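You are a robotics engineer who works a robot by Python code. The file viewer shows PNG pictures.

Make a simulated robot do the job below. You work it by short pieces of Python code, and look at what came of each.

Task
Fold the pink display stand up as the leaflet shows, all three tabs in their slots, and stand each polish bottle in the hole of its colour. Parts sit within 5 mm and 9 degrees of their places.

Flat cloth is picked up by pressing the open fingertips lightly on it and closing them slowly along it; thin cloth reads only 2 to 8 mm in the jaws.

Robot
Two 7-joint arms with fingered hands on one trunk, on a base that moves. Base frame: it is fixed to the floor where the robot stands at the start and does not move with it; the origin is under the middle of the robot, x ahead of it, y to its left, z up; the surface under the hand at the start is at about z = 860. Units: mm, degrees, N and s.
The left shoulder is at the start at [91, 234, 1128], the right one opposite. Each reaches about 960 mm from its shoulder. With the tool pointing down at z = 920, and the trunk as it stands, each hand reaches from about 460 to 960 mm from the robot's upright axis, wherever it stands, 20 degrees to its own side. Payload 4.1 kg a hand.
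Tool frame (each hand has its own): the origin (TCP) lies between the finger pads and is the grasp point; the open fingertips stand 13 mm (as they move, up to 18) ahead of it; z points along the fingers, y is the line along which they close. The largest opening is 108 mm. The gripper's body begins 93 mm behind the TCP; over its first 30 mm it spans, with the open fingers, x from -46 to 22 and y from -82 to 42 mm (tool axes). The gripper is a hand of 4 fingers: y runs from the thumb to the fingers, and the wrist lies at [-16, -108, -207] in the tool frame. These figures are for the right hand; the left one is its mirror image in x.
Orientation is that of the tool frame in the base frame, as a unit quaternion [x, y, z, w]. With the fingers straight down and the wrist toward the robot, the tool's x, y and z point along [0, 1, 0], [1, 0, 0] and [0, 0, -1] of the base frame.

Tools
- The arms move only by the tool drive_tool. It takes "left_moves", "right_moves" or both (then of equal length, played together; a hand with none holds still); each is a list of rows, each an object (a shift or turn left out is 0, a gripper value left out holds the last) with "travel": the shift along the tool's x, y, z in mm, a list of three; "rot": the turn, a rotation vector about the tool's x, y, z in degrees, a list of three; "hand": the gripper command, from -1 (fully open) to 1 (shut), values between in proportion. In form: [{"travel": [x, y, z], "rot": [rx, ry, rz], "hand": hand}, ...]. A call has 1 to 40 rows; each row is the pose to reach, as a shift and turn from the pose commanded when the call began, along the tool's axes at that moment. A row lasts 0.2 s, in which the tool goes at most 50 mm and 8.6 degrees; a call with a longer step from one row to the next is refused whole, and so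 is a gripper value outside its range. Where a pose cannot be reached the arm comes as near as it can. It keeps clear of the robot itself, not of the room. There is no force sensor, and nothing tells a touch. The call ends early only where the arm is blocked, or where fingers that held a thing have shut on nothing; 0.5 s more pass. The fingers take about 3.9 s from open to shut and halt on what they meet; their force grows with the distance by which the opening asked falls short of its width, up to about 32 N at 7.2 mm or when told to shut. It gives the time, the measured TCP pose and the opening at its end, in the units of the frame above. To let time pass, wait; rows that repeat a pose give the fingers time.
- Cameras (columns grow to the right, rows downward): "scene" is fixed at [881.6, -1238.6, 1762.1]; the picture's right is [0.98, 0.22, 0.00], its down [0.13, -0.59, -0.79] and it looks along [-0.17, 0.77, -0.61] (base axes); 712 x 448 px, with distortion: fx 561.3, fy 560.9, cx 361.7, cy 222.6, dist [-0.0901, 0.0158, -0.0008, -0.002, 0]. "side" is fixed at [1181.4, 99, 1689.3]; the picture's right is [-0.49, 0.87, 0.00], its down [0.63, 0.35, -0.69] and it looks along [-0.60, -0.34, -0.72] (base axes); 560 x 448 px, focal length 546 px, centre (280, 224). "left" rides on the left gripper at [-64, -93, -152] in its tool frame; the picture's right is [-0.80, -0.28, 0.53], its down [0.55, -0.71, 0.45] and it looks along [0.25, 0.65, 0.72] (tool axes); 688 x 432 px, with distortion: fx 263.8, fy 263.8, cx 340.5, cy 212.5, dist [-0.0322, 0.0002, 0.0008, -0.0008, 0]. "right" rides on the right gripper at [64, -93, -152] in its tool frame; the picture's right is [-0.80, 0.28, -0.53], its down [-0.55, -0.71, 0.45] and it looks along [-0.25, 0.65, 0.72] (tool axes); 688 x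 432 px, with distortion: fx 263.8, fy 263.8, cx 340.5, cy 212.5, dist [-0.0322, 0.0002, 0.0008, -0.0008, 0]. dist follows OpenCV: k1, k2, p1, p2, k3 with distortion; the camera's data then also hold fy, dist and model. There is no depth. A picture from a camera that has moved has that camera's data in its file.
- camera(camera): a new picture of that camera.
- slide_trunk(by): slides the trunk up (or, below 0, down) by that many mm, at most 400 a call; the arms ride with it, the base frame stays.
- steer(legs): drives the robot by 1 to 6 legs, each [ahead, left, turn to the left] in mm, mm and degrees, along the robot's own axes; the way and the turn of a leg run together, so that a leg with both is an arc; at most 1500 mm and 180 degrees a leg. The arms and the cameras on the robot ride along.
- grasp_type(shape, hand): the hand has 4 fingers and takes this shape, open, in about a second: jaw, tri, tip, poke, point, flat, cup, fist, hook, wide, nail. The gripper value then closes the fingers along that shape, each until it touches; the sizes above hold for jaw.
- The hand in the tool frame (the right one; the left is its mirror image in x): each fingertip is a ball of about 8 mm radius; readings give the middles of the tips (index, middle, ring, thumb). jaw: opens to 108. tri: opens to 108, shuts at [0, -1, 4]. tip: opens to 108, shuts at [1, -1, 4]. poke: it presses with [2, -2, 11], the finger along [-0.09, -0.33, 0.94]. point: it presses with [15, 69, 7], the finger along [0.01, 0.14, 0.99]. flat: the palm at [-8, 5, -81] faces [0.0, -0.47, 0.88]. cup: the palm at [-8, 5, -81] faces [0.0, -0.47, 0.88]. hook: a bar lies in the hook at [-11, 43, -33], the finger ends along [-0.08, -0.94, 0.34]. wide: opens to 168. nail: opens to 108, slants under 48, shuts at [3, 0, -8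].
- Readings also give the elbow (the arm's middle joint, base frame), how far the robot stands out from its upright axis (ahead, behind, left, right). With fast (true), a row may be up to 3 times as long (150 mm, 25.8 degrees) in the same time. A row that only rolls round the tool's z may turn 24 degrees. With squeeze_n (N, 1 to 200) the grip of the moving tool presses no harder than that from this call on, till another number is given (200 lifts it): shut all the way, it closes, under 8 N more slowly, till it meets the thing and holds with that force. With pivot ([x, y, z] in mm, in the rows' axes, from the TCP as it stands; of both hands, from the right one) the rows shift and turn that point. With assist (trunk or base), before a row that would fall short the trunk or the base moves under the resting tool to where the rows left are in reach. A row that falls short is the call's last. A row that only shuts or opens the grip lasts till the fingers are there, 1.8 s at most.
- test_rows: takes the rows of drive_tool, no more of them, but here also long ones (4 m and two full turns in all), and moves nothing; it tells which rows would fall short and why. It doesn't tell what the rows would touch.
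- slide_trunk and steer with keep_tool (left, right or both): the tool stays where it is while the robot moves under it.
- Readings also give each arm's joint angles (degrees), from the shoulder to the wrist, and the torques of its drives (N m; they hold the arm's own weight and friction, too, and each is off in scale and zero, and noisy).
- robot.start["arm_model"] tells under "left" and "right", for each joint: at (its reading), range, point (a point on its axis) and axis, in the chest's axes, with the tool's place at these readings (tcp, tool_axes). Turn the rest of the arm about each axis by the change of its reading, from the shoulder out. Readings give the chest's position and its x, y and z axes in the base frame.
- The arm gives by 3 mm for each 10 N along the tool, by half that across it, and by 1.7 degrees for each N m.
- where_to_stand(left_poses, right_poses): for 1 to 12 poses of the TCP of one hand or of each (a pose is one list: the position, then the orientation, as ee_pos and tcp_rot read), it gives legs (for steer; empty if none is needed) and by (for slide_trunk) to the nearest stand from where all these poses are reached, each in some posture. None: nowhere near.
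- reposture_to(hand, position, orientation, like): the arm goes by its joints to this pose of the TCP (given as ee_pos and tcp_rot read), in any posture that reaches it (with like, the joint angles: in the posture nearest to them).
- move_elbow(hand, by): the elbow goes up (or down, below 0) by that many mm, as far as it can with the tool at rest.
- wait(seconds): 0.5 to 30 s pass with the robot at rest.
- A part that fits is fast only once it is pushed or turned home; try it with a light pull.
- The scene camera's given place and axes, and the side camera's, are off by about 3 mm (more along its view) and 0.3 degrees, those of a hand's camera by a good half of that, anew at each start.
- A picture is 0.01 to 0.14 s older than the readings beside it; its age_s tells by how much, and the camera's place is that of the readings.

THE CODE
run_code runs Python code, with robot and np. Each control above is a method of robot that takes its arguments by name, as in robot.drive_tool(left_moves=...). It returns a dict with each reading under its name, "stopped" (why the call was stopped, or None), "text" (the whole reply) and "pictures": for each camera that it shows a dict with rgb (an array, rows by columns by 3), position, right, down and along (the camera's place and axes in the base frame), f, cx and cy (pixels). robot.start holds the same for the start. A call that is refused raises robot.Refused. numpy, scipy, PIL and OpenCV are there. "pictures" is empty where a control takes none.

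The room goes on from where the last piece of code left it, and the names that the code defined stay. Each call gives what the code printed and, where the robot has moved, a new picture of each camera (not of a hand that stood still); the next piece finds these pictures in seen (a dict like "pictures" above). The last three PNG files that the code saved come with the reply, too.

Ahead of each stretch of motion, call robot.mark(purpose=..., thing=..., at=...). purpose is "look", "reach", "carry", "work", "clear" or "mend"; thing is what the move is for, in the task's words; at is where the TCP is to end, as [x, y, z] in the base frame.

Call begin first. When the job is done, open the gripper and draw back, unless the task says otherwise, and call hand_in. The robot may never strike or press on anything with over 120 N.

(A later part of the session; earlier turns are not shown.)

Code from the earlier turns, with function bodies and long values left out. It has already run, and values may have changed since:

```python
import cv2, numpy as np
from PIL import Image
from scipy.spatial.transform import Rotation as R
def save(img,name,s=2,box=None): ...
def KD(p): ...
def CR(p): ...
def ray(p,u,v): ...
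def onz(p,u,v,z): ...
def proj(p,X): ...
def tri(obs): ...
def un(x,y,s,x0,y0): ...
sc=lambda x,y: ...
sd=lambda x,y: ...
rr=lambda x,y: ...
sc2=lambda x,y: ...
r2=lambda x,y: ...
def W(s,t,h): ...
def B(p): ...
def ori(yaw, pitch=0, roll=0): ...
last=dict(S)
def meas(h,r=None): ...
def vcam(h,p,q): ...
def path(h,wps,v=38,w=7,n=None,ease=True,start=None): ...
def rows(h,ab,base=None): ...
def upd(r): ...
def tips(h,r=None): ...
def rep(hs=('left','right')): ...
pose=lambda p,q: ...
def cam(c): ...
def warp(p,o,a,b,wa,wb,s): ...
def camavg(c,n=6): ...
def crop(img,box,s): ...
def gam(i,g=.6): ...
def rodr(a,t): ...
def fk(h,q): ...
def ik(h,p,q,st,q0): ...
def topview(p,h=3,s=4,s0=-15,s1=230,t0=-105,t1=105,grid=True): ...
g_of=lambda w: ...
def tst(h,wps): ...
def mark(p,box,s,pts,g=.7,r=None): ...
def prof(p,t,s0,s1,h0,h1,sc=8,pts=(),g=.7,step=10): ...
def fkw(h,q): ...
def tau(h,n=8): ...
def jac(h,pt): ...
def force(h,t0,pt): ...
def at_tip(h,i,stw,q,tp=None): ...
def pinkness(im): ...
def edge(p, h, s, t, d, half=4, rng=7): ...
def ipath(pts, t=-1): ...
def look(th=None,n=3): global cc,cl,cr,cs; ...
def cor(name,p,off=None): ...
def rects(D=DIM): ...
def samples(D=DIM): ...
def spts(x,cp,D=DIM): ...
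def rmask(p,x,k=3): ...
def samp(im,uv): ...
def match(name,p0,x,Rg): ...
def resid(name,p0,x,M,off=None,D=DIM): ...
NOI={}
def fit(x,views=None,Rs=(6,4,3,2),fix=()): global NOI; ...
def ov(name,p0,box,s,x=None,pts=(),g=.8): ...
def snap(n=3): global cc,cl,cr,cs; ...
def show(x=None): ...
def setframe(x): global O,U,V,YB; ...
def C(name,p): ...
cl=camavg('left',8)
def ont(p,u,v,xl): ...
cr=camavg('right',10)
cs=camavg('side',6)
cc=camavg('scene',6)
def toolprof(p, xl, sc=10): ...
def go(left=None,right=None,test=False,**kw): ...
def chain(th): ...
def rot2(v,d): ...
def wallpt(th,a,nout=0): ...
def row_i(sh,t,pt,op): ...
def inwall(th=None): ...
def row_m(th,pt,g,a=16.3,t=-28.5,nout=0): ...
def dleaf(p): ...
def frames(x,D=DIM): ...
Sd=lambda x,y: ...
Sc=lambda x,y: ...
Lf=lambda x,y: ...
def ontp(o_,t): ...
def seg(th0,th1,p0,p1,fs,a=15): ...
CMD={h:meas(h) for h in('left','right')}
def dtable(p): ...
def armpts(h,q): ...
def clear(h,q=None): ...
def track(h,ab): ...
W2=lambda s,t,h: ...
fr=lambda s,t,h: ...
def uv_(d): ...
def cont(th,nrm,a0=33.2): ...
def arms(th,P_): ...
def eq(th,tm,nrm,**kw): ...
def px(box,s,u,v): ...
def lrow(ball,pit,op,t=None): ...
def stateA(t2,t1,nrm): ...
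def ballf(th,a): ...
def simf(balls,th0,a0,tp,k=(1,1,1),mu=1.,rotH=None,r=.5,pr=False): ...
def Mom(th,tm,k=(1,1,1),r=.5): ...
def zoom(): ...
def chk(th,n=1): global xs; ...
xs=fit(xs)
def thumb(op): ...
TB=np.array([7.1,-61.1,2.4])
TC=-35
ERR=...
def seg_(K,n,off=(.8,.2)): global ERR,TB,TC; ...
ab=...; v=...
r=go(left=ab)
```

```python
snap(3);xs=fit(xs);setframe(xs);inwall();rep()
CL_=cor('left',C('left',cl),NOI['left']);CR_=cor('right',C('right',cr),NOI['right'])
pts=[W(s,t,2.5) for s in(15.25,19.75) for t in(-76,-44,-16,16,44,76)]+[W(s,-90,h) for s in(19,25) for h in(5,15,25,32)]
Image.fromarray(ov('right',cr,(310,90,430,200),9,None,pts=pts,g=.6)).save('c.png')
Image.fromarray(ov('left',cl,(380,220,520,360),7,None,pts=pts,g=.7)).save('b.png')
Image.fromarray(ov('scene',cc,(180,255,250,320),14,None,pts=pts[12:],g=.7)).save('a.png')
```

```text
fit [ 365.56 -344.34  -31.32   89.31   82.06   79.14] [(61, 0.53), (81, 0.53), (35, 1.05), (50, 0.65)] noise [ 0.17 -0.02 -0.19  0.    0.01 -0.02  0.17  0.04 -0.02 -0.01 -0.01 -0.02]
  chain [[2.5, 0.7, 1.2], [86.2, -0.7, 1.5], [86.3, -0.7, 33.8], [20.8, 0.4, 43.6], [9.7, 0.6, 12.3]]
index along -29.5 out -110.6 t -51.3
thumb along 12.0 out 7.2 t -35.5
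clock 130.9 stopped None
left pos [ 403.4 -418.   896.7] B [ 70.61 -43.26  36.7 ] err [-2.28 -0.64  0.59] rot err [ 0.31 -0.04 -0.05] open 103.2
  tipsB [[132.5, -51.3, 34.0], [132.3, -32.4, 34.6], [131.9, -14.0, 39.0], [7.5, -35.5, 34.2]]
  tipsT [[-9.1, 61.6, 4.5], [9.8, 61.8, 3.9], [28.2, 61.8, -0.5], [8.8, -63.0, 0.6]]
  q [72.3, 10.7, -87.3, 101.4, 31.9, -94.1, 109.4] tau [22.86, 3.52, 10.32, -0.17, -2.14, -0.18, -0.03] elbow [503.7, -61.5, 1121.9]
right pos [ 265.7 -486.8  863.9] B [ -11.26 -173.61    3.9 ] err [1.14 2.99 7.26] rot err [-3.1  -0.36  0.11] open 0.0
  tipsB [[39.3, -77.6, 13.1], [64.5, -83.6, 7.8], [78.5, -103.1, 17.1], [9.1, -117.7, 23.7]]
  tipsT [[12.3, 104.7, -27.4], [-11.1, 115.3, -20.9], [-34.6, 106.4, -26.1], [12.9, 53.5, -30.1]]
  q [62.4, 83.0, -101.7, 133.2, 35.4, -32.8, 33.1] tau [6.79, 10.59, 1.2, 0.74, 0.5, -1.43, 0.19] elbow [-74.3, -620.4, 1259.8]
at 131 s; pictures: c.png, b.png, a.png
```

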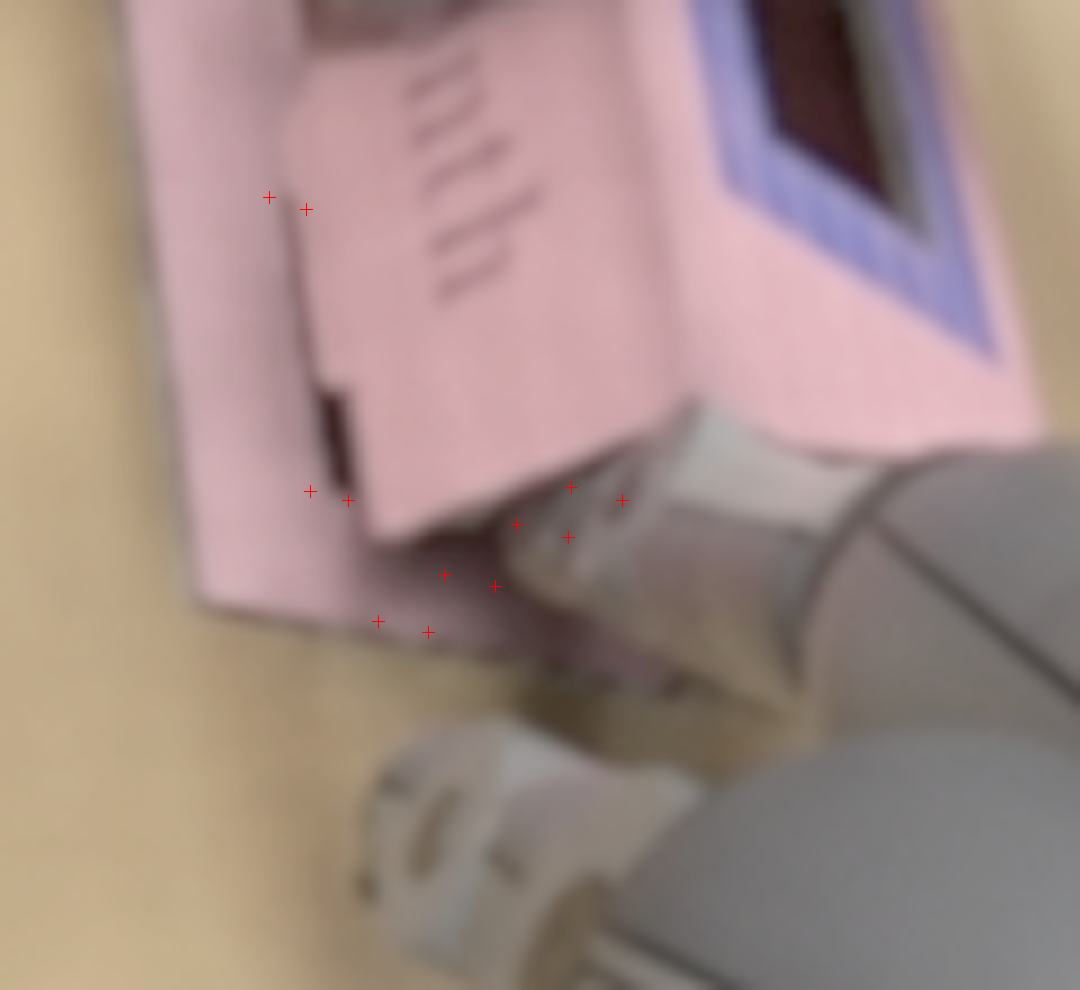

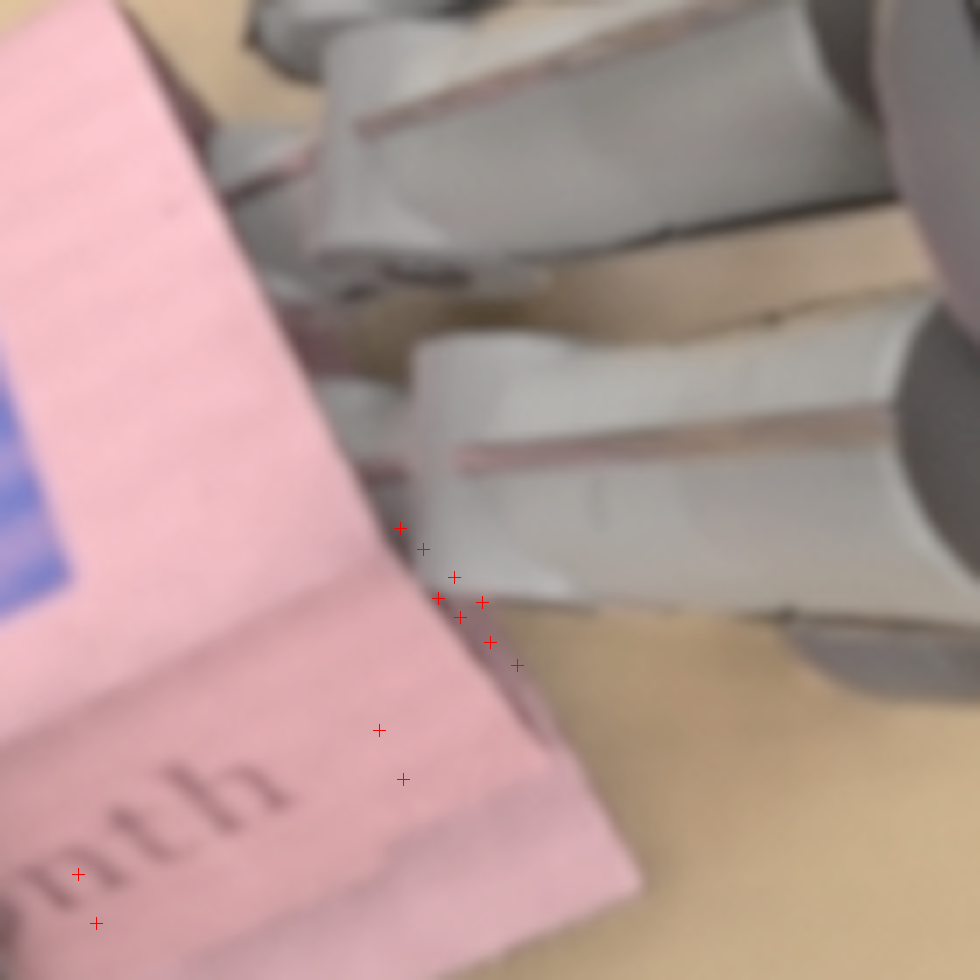

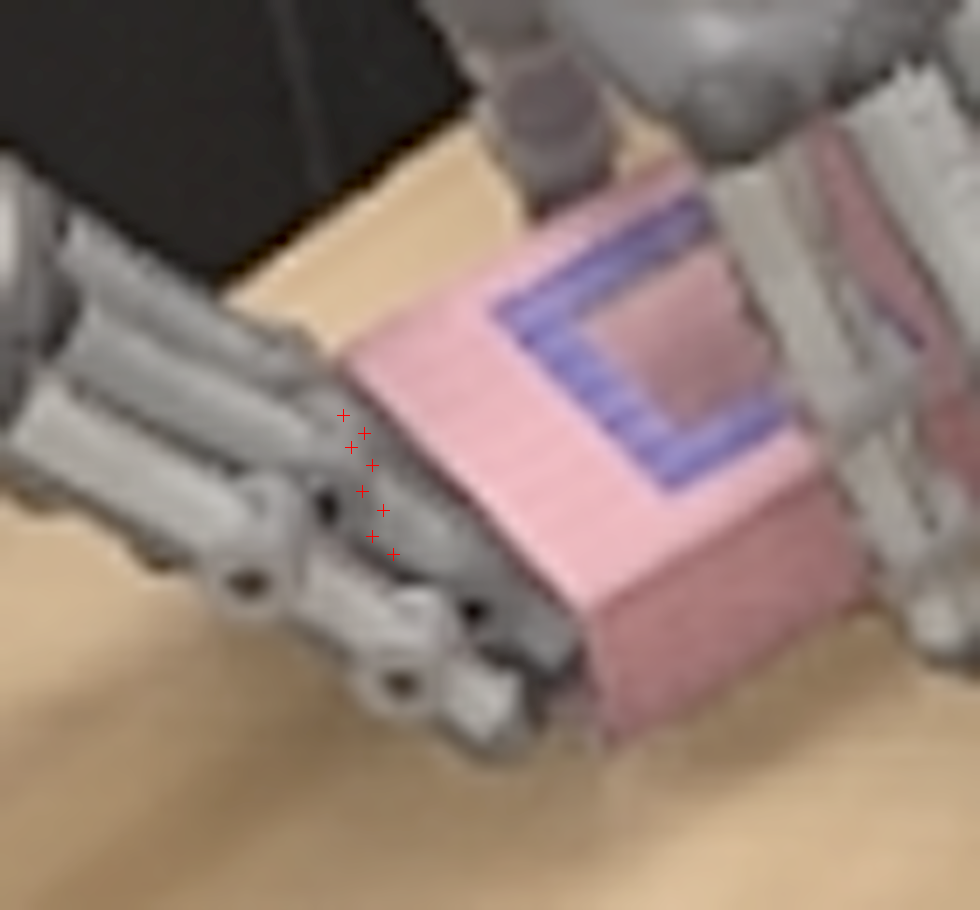

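```python
RB=5.9
ab,v=seg_([(0,89.3,82.1,79.1,12,2),(.4,88.5,83.5,79,12,2.6),(1,84.5,91,78.5,12,6)],5,off=(.4,0))
pc,qc=CMD['right'];piv=pc+qc.apply(last['right_fingertips'][1]);print(B(piv));piv=(piv+tips('right')[1])/2
rr_=[]
for d in(2,5,8,10,11):
    Rz=R.from_euler('z',d,degrees=True);rr_.append((piv+Rz.apply(pc-piv),Rz*qc,-1))
robot.mark(purpose='work',thing='tabs of the pink display stand',at=ab[-1][0].tolist())
r=go(left=ab,right=rr_)
chk(v[:3],2);zoom()
```

```text
d0 [-0.07  0.04] ERR [ 2.3   0.7  -0.93] end [10.69 28.72]
[ 63.86 -86.98  -5.8 ]
clock 132.7 stopped None
left pos [ 405.9 -417.8  894.6] B [ 72.64 -41.79  34.6 ] err [-2.94  1.84 -0.37] rot err [ 0.31 -0.16 -0.2 ] open 102.8
  tipsB [[134.4, -50.7, 36.3], [134.5, -31.8, 36.8], [134.0, -13.4, 41.1], [11.1, -35.4, 27.0]]
  tipsT [[-9.1, 61.6, 4.5], [9.8, 61.8, 3.9], [28.2, 61.8, -0.5], [6.6, -62.0, 1.4]]
  q [72.7, 10.6, -90.1, 101.8, 28.0, -93.9, 111.2] tau [22.51, 3.54, 10.35, 0.6, -2.11, -0.25, -0.21] elbow [502.3, -61.1, 1124.4]
right pos [ 275.4 -507.7  864.2] B [   7.89 -186.42    4.2 ] err [1.47 3.12 7.56] rot err [-3.08 -0.57  0.29] open 0.0
  tipsB [[38.8, -84.7, 11.3], [65.6, -85.5, 7.3], [82.7, -100.2, 17.5], [17.2, -127.6, 23.9]]
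  tipsT [[12.2, 102.8, -25.0], [-12.0, 114.0, -19.7], [-34.6, 106.4, -26.1], [12.9, 53.5, -30.1]]
  q [70.4, 82.5, -108.0, 129.2, 50.1, -25.5, 12.5] tau [8.71, 9.44, 1.3, 0.33, 0.18, -1.76, 0.11] elbow [-61.5, -623.2, 1283.7]
fit [ 365.11 -344.15  -31.34   81.23   93.42  155.51] [(59, 0.7), (81, 0.58), (46, 1.52), (46, 0.59)] noise [ 0.55 -0.04  0.55 -0.02 -0.04  0.04  0.23 -0.87 -0.27 -0.14 -0.03  0.01]
  chain [[-0.5, -0.1, 1.2], [83.2, -0.1, 1.5], [87.8, -0.1, 33.5], [21.9, -0.1, 39.1], [50.7, -0.1, 22.5]]
fit [ 365.1  -344.24  -31.36   80.01   93.72  181.57] [(65, 0.66), (86, 0.75), (38, 0.86), (53, 0.41)] noise [ 0.44 -0.27  0.14 -0.03 -0.02  0.02  0.21 -0.74 -0.43 -0.17 -0.06  0.04]
  chain [[-0.4, -0.2, 1.2], [83.2, -0.2, 1.5], [88.5, -0.2, 33.4], [22.9, -0.2, 40.0], [56.0, -0.2, 37.3]]
index along 111.2 out -5.4 t -50.7
thumb along -11.0 out 13.9 t -35.4
clear (157, 53) F [-0.47 -0.26  0.31]
Rtips [[38.8, -84.7, 11.3], [65.6, -85.5, 7.3], [82.7, -100.2, 17.5], [17.2, -127.6, 23.9]]
at 133 s; pictures: scene, right, left, side, c.png, a.png, b.png
```

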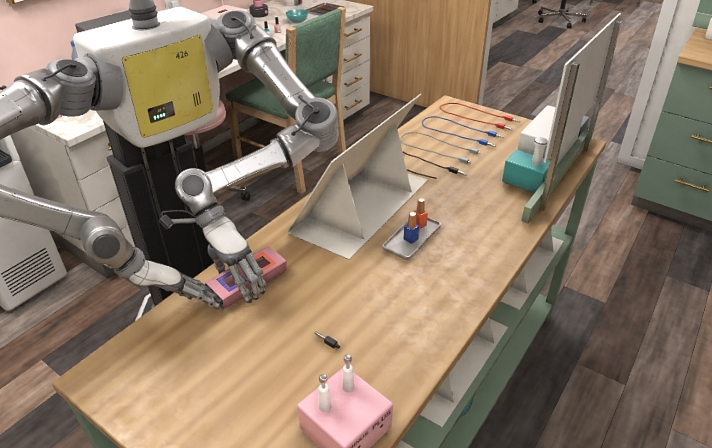

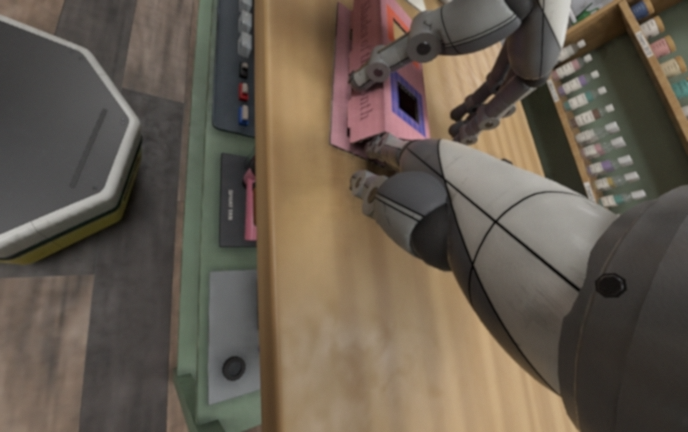

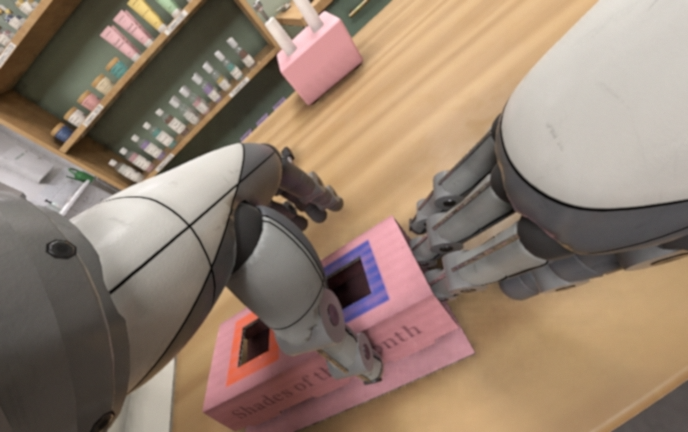

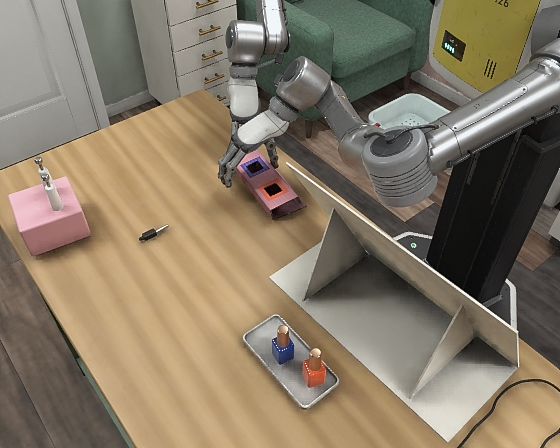

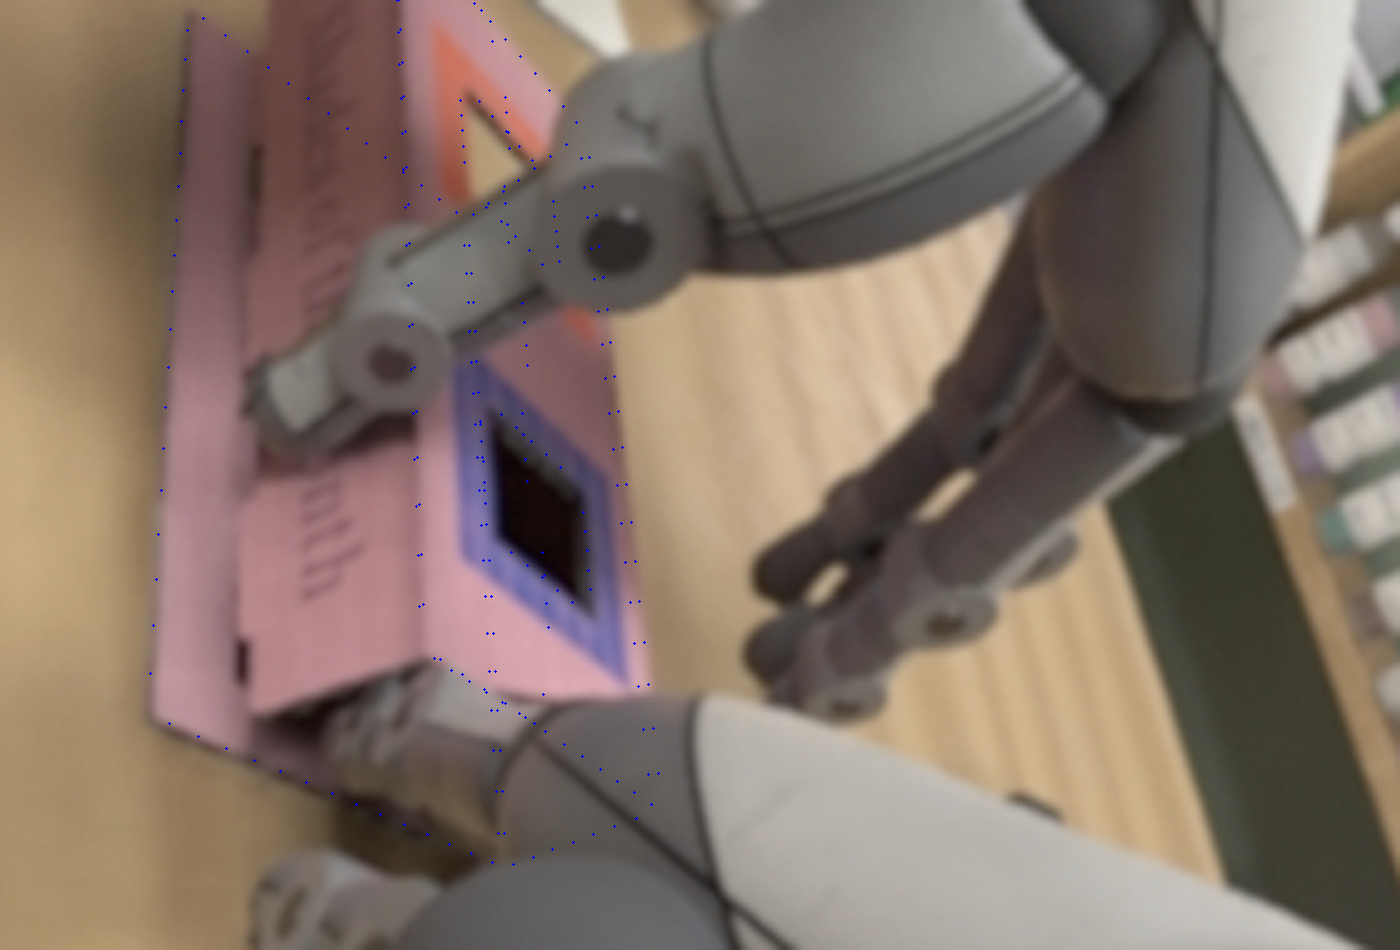

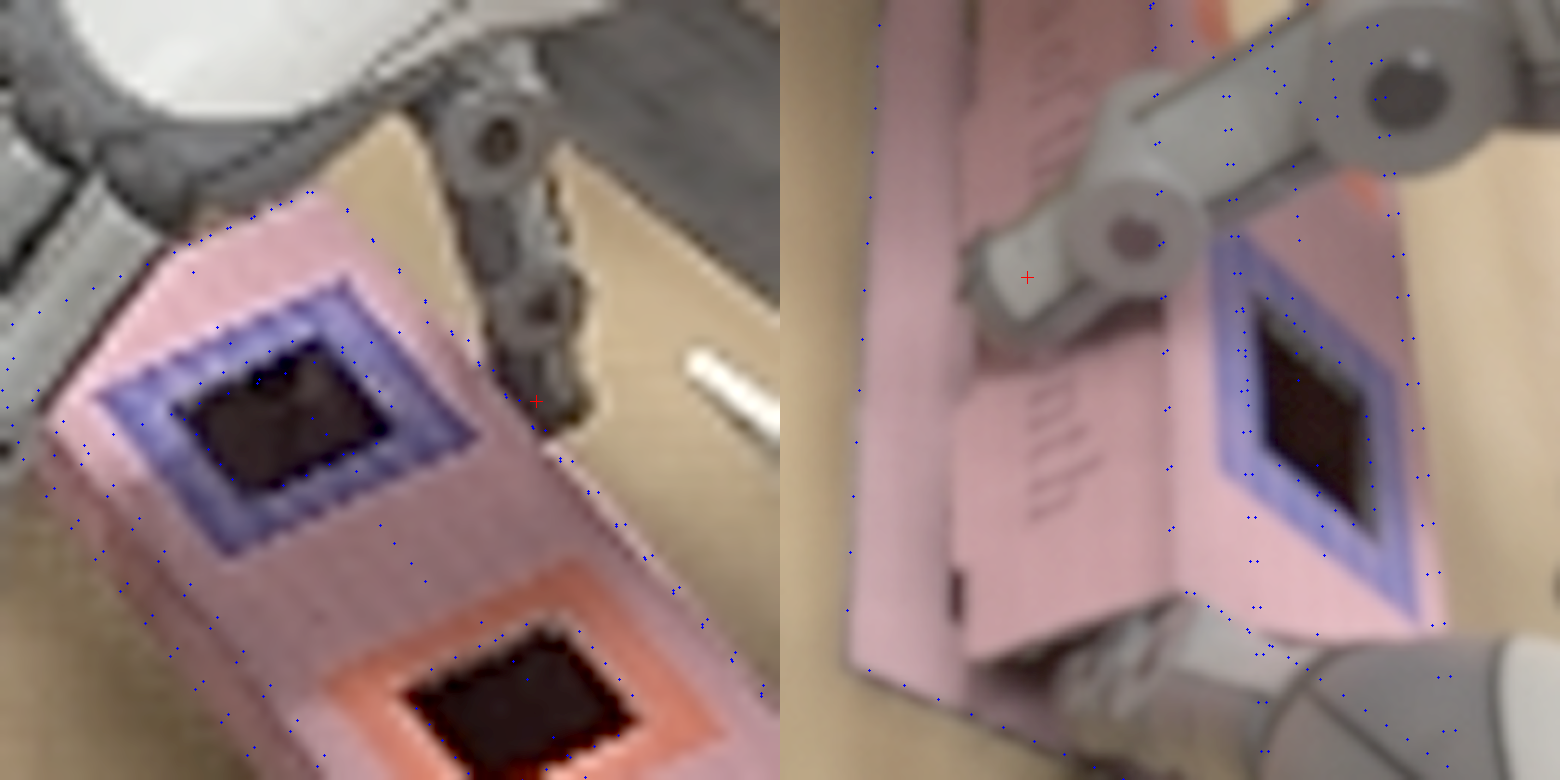

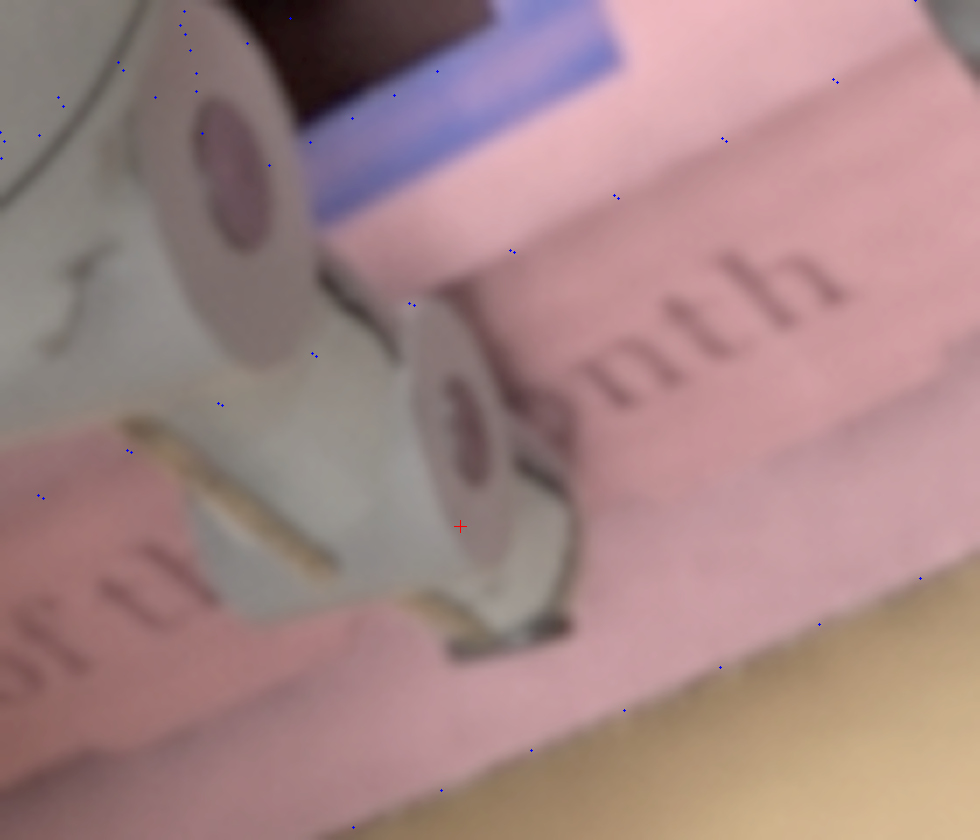

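```python
xs=fit(np.r_[xs[:3],82,94,79],fix=(5,),Rs=(3,2,2))
BR=(320,95,420,175);BL=(390,280,490,370)
def look2():
    global CL_,CR_
    CL_=cor('left',C('left',cl),NOI['left']);CR_=cor('right',C('right',cr),NOI['right'])
    def en(im):
        im=im.astype(float);lo,hi=np.percentile(im,[1,99.5]);return np.clip((im-lo)/(hi-lo)*255,0,255).astype(np.uint8)
    Image.fromarray(en(ov('right',cr,BR,10,None,g=.8))).save('c.png')
    Image.fromarray(en(ov('left',cl,BL,10,None,g=1))).save('b.png')
    Image.fromarray(ov('side',cs,(260,180,315,225),18,xs,g=.7)).save('a.png')
look2()
```

```text
fit [ 365.21 -344.2   -31.5    78.65   94.79   79.  ] [(60, 0.73), (69, 0.64), (39, 0.92), (48, 0.47)] noise [ 0.33 -0.43 -0.15 -0.03 -0.01  0.02  0.2  -0.78 -0.49 -0.16 -0.07  0.03]
  chain [[-0.4, -0.1, 1.2], [83.3, -0.3, 1.5], [89.4, -0.4, 33.2], [23.5, -0.1, 40.6], [13.5, -0.1, 8.9]]
at 133 s; pictures: c.png, b.png, a.png
```

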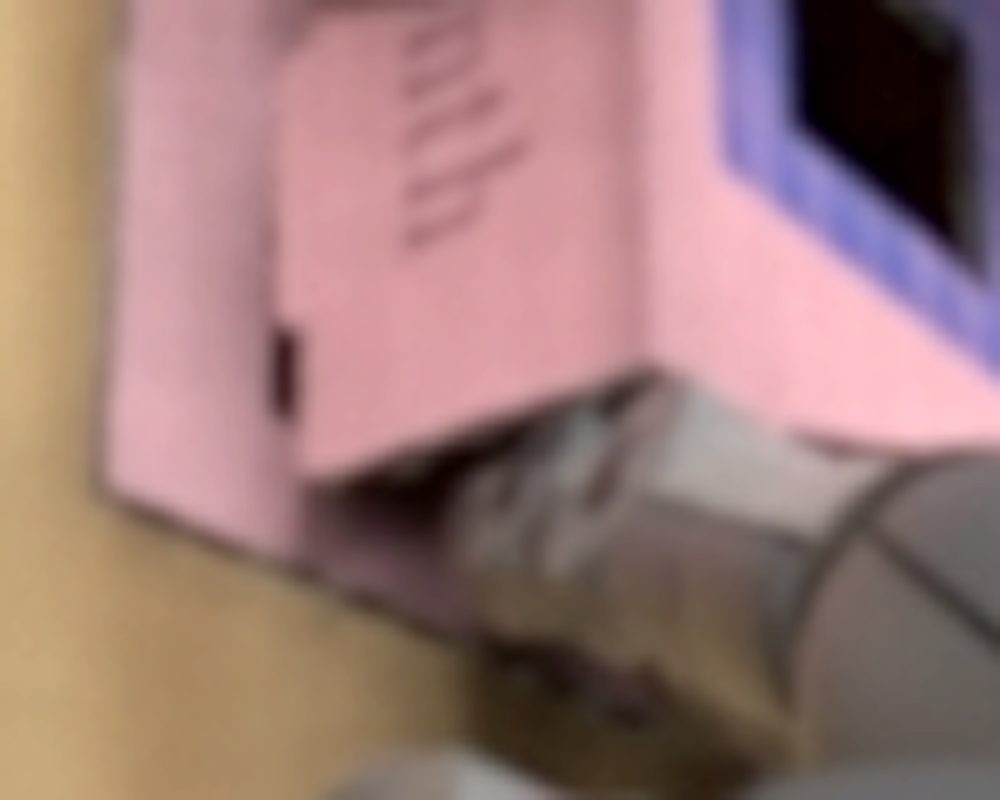

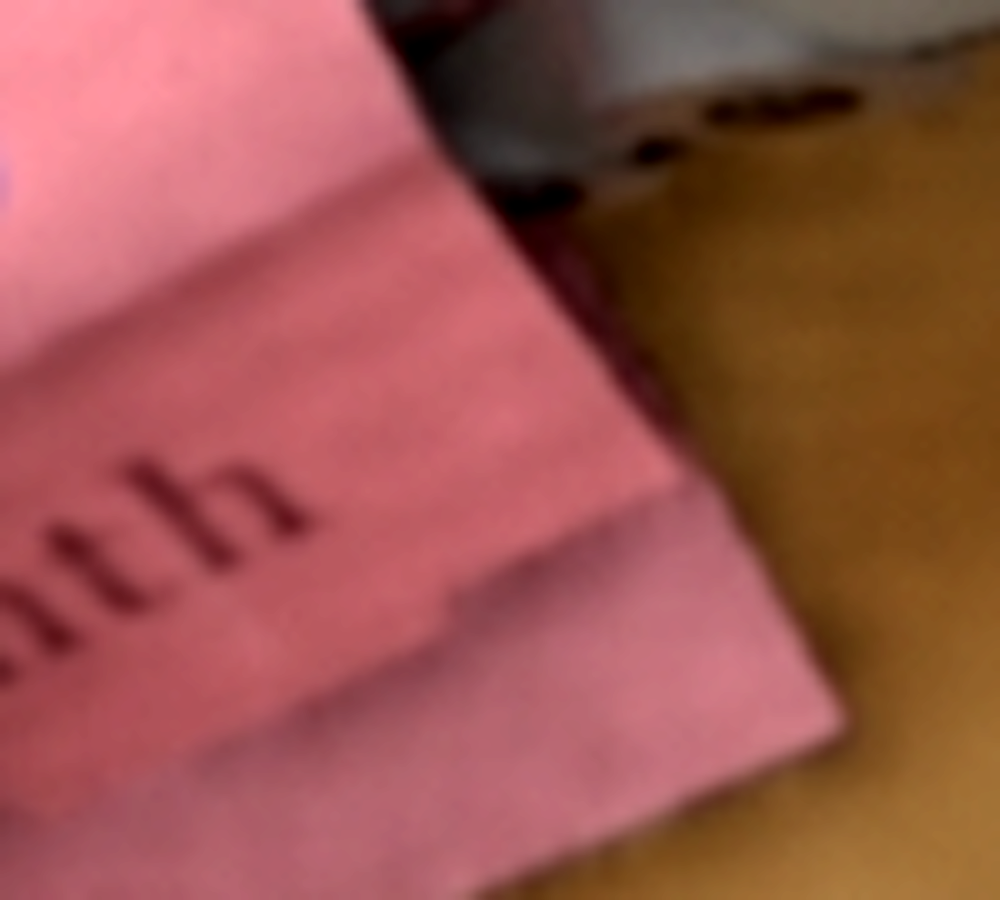

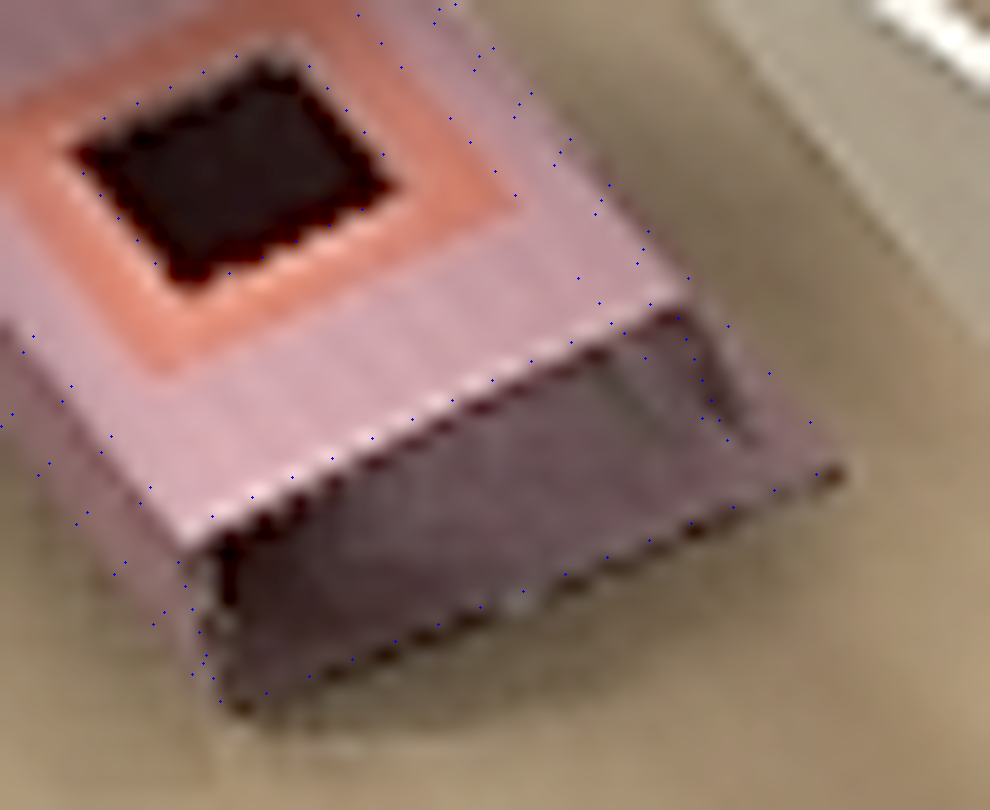

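```python
def T2(a,b,nm=''):
    X,e=tri([(CL_,*px(BL,10,*a)),(CR_,*px(BR,10,*b))]);print(nm,B(X),e,'L',ontp((CL_,*px(BL,10,*a)),-90),'R',ontp((CR_,*px(BR,10,*b)),-90));return B(X)
T2((848,728),(105,485),'base corner');T2((690,478),(303,485),'wall corner');T2((432,140),(648,360),'crease3');T2((452,628),(275,328),'tab tip');T2((447,592),(300,328),'tab root')
for uv in((270,412),(300,420)): print('slot',B(onz(CR_,*px(BR,10,*uv),862.5)))
print(wallpt((82,93,77),30.2,1.25),chain((82,93,77)))
```

```text
base corner [ -0.98 -90.92   5.55] [0.21 0.21] L [  1.12 -90.    -4.15] R [ -0.55 -90.     4.52]
wall corner [ 11.03 -91.24  15.73] [0.01 0.01] L [ 14.19 -90.     4.54] R [ 12.09 -90.    14.3 ]
crease3 [ 22.15 -91.14  43.67] [0.28 0.28] L [ 26.48 -90.    34.15] R [ 22.85 -90.    42.67]
tab tip [ 10.03 -74.97  13.01] [0.2 0.2] L [ -9.51 -90.    85.2 ] R [ -1.33 -90.    28.68]
tab root [ 11.06 -76.    15.28] [0.34 0.34] L [ -8.   -90.    83.45] R [  0.13 -90.    29.8 ]
slot [ 17.03 -73.81   2.5 ]
slot [ 20.28 -73.19   2.5 ]
[11.38 10.36] [[83.2   1.25]
 [87.65 32.94]
 [21.9  38.69]
 [11.65  7.12]]
at 133 s; pictures: none, as the robot has not moved
```

```python
def tmove(pts):
    global TB,ERR,TC
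    TB=np.array(last['left_fingertips'][3]);pc,qc=CMD['left'];tb=B(tips('left')[3]);ERR=B(pc+qc.apply(TB))-tb;TC=tb[1]
    return [lrow((s,h),p,108) for s,h,p in pts]
ab=tmove([(11.7,25,7),(12.6,21.8,8.8),(13.5,18.6,10.5),(14.3,16.3,11.7),(14.8,15.7,12)])
robot.mark(purpose='work',thing='tabs of the pink display stand',at=ab[-1][0].tolist())
r=go(left=ab)
snap(2);xs=fit(np.r_[xs[:3],77,102,77],fix=(5,),Rs=(5,3,2,2));inwall();look2();rep(['right'])
```

```text
clock 134.2 stopped None
left pos [ 406.  -419.8  889.5] B [ 73.77 -43.45  29.5 ] err [-4.39  0.18 -0.52] rot err [ 0.43 -0.02 -0.22] open 102.8
  tipsB [[135.1, -52.3, 37.5], [135.1, -33.4, 38.1], [134.1, -15.0, 42.3], [13.3, -37.1, 15.7]]
  tipsT [[-9.1, 61.6, 4.5], [9.8, 61.8, 3.9], [28.2, 61.8, -0.5], [6.6, -62.0, 1.4]]
  q [72.2, 9.7, -93.4, 101.6, 21.7, -95.5, 114.0] tau [22.24, 3.85, 9.42, -1.21, -1.82, -0.33, 0.03] elbow [499.5, -62.4, 1117.8]
fit [ 365.83 -344.19  -31.72   74.89  102.83   77.  ] [(48, 0.55), (67, 0.49), (39, 0.99), (50, 0.64)] noise [-0.1  -0.27 -0.34 -0.    0.03 -0.01  0.02 -0.35 -0.74 -0.16 -0.05  0.02]
  chain [[0.2, 0.3, 1.2], [83.8, -0.3, 1.5], [91.9, -0.4, 32.7], [25.7, 0.1, 35.2], [16.9, 0.1, 3.1]]
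index along -31.4 out -104.9 t -52.3
thumb along 21.7 out 6.8 t -37.1
clock 134.2 stopped None
right pos [ 274.8 -508.3  862.4] B [   7.69 -187.25    2.4 ] err [1.27 2.29 5.76] rot err [-2.78 -0.46  0.36] open 0.0
  tipsB [[38.9, -84.4, 9.0], [65.4, -84.9, 6.9], [82.7, -101.2, 15.1], [17.2, -128.4, 21.8]]
  tipsT [[12.6, 103.9, -25.2], [-11.4, 115.0, -22.0], [-34.6, 106.4, -26.1], [12.9, 53.5, -30.1]]
  q [70.4, 82.4, -108.1, 129.1, 50.2, -25.6, 12.5] tau [10.04, 8.37, 2.03, 0.61, 0.08, -1.2, 0.13] elbow [-61.6, -622.5, 1283.9]
at 134 s; pictures: scene, left, side, c.png, b.png, a.png
```

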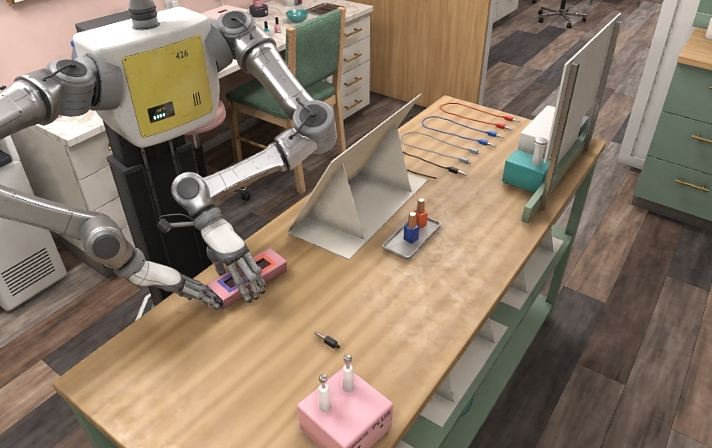

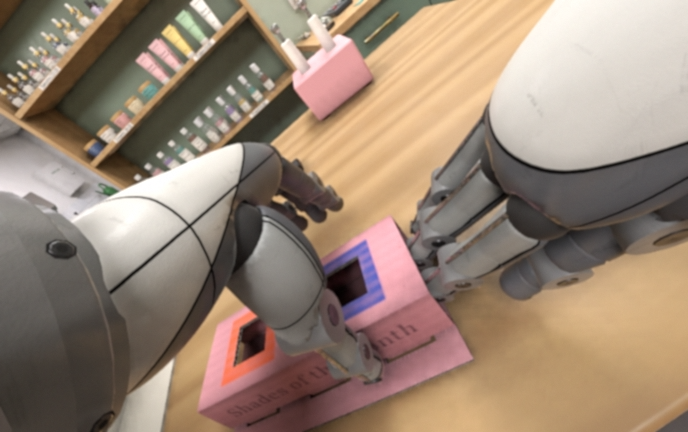

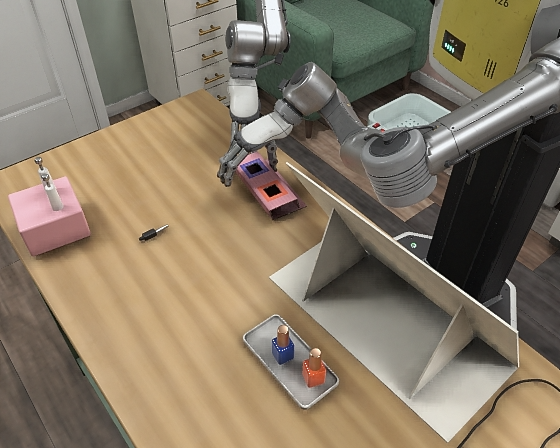

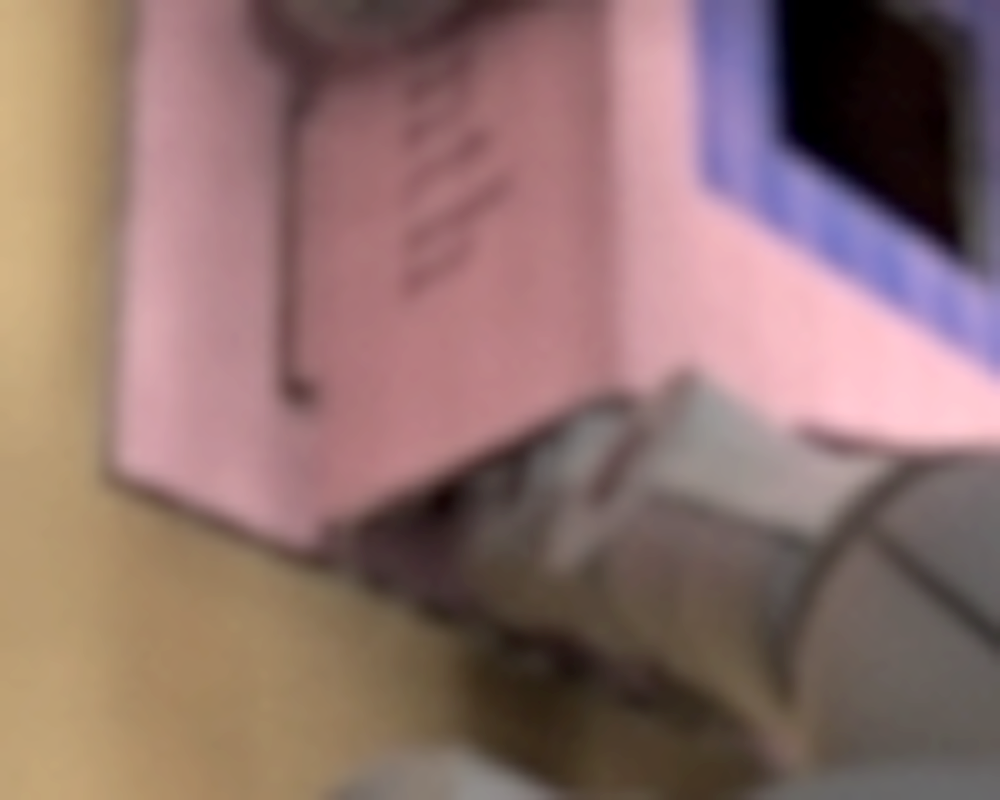

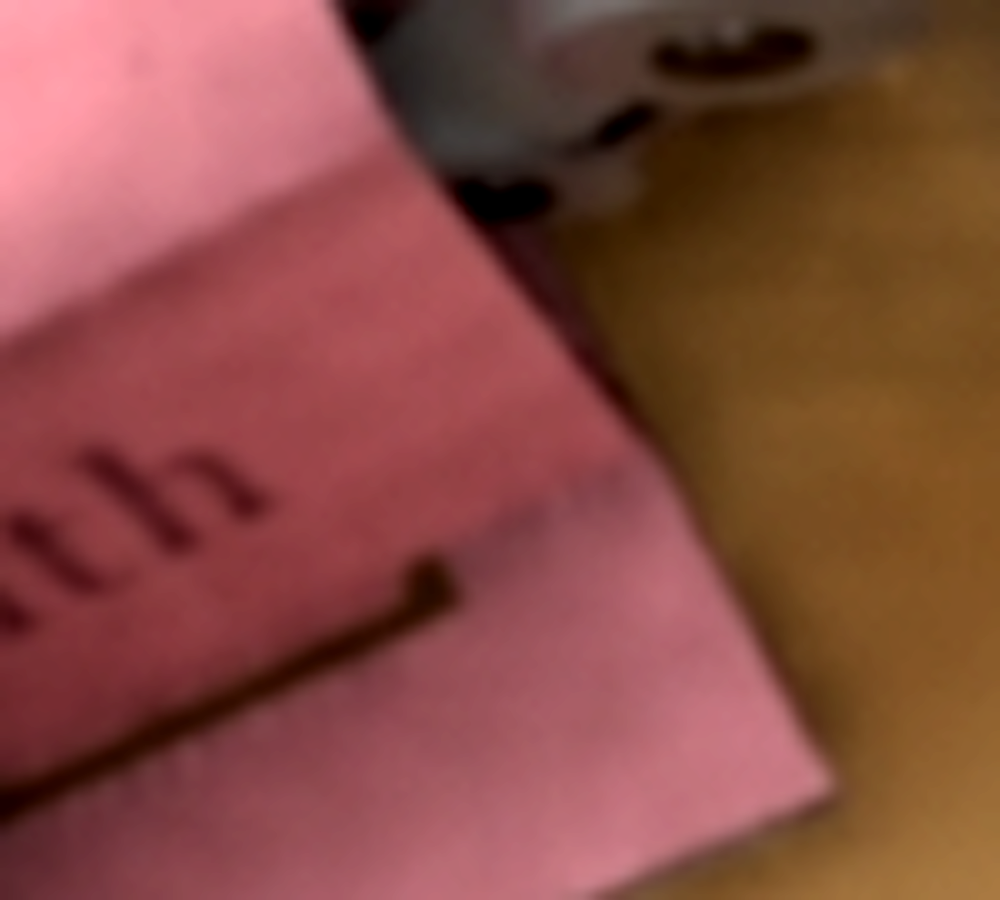

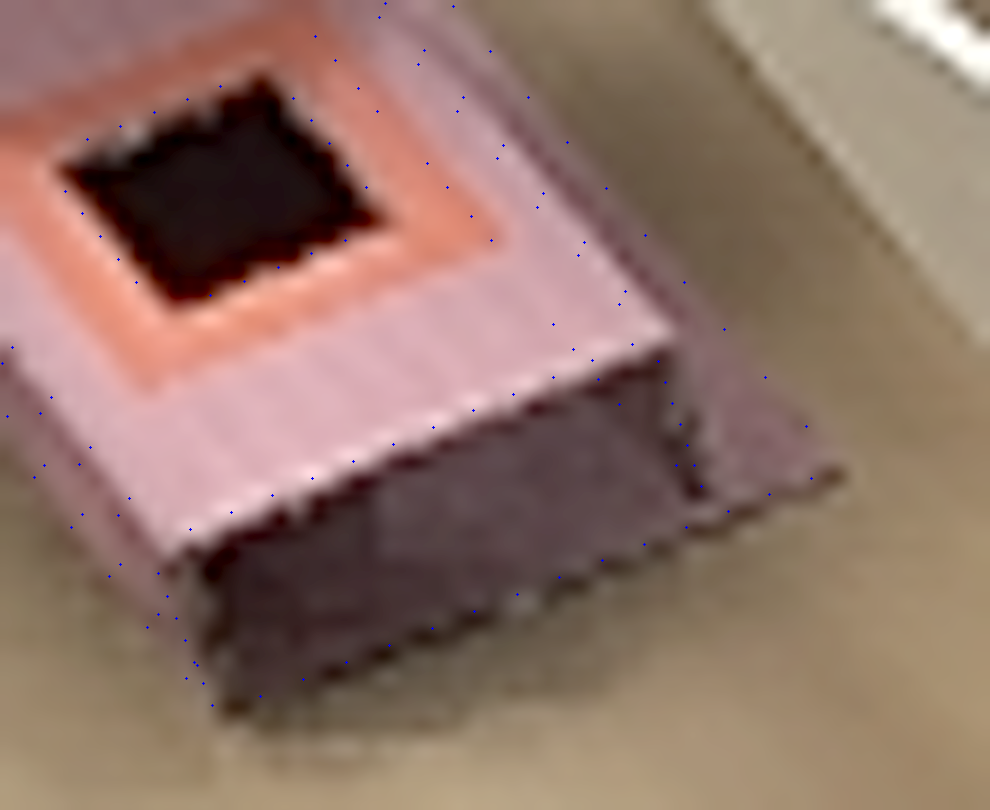

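```python
T2((838,790),(107,470),'base corner');T2((648,452),(322,528),'wall corner');T2((400,135),(612,393),'crease3');T2((408,600),(298,376),'tab tip');T2((462,603),(283,403),'slot corner')
Image.fromarray(ov('left',cl,(190,210,490,432),4,None,g=.7)).save('b.png')
Image.fromarray(ov('scene',cc,(190,240,295,320),11,xs,g=.7)).save('a.png')
Image.fromarray(ov('right',cr,(310,0,470,180),6,None,g=.7)).save('c.png')
```

```text
base corner [ -0.58 -90.23   4.13] [0.21 0.21] L [  0.36 -90.     1.61] R [ -0.66 -90.     3.91]
wall corner [ 17.07 -90.52   8.71] [0.38 0.38] L [ 17.93 -90.     5.68] R [ 17.99 -90.     8.02]
crease3 [ 24.34 -90.28  36.28] [0.05 0.05] L [ 25.46 -90.    34.37] R [ 24.54 -90.    36.01]
tab tip [ 16.41 -74.23   6.07] [0.14 0.14] L [-11.78 -90.    75.94] R [  4.31 -90.    23.01]
slot corner [ 15.47 -76.83   5.15] [0.23 0.23] L [ -9.68 -90.    68.63] R [  5.39 -90.    19.62]
at 134 s; pictures: b.png, a.png, c.png
```

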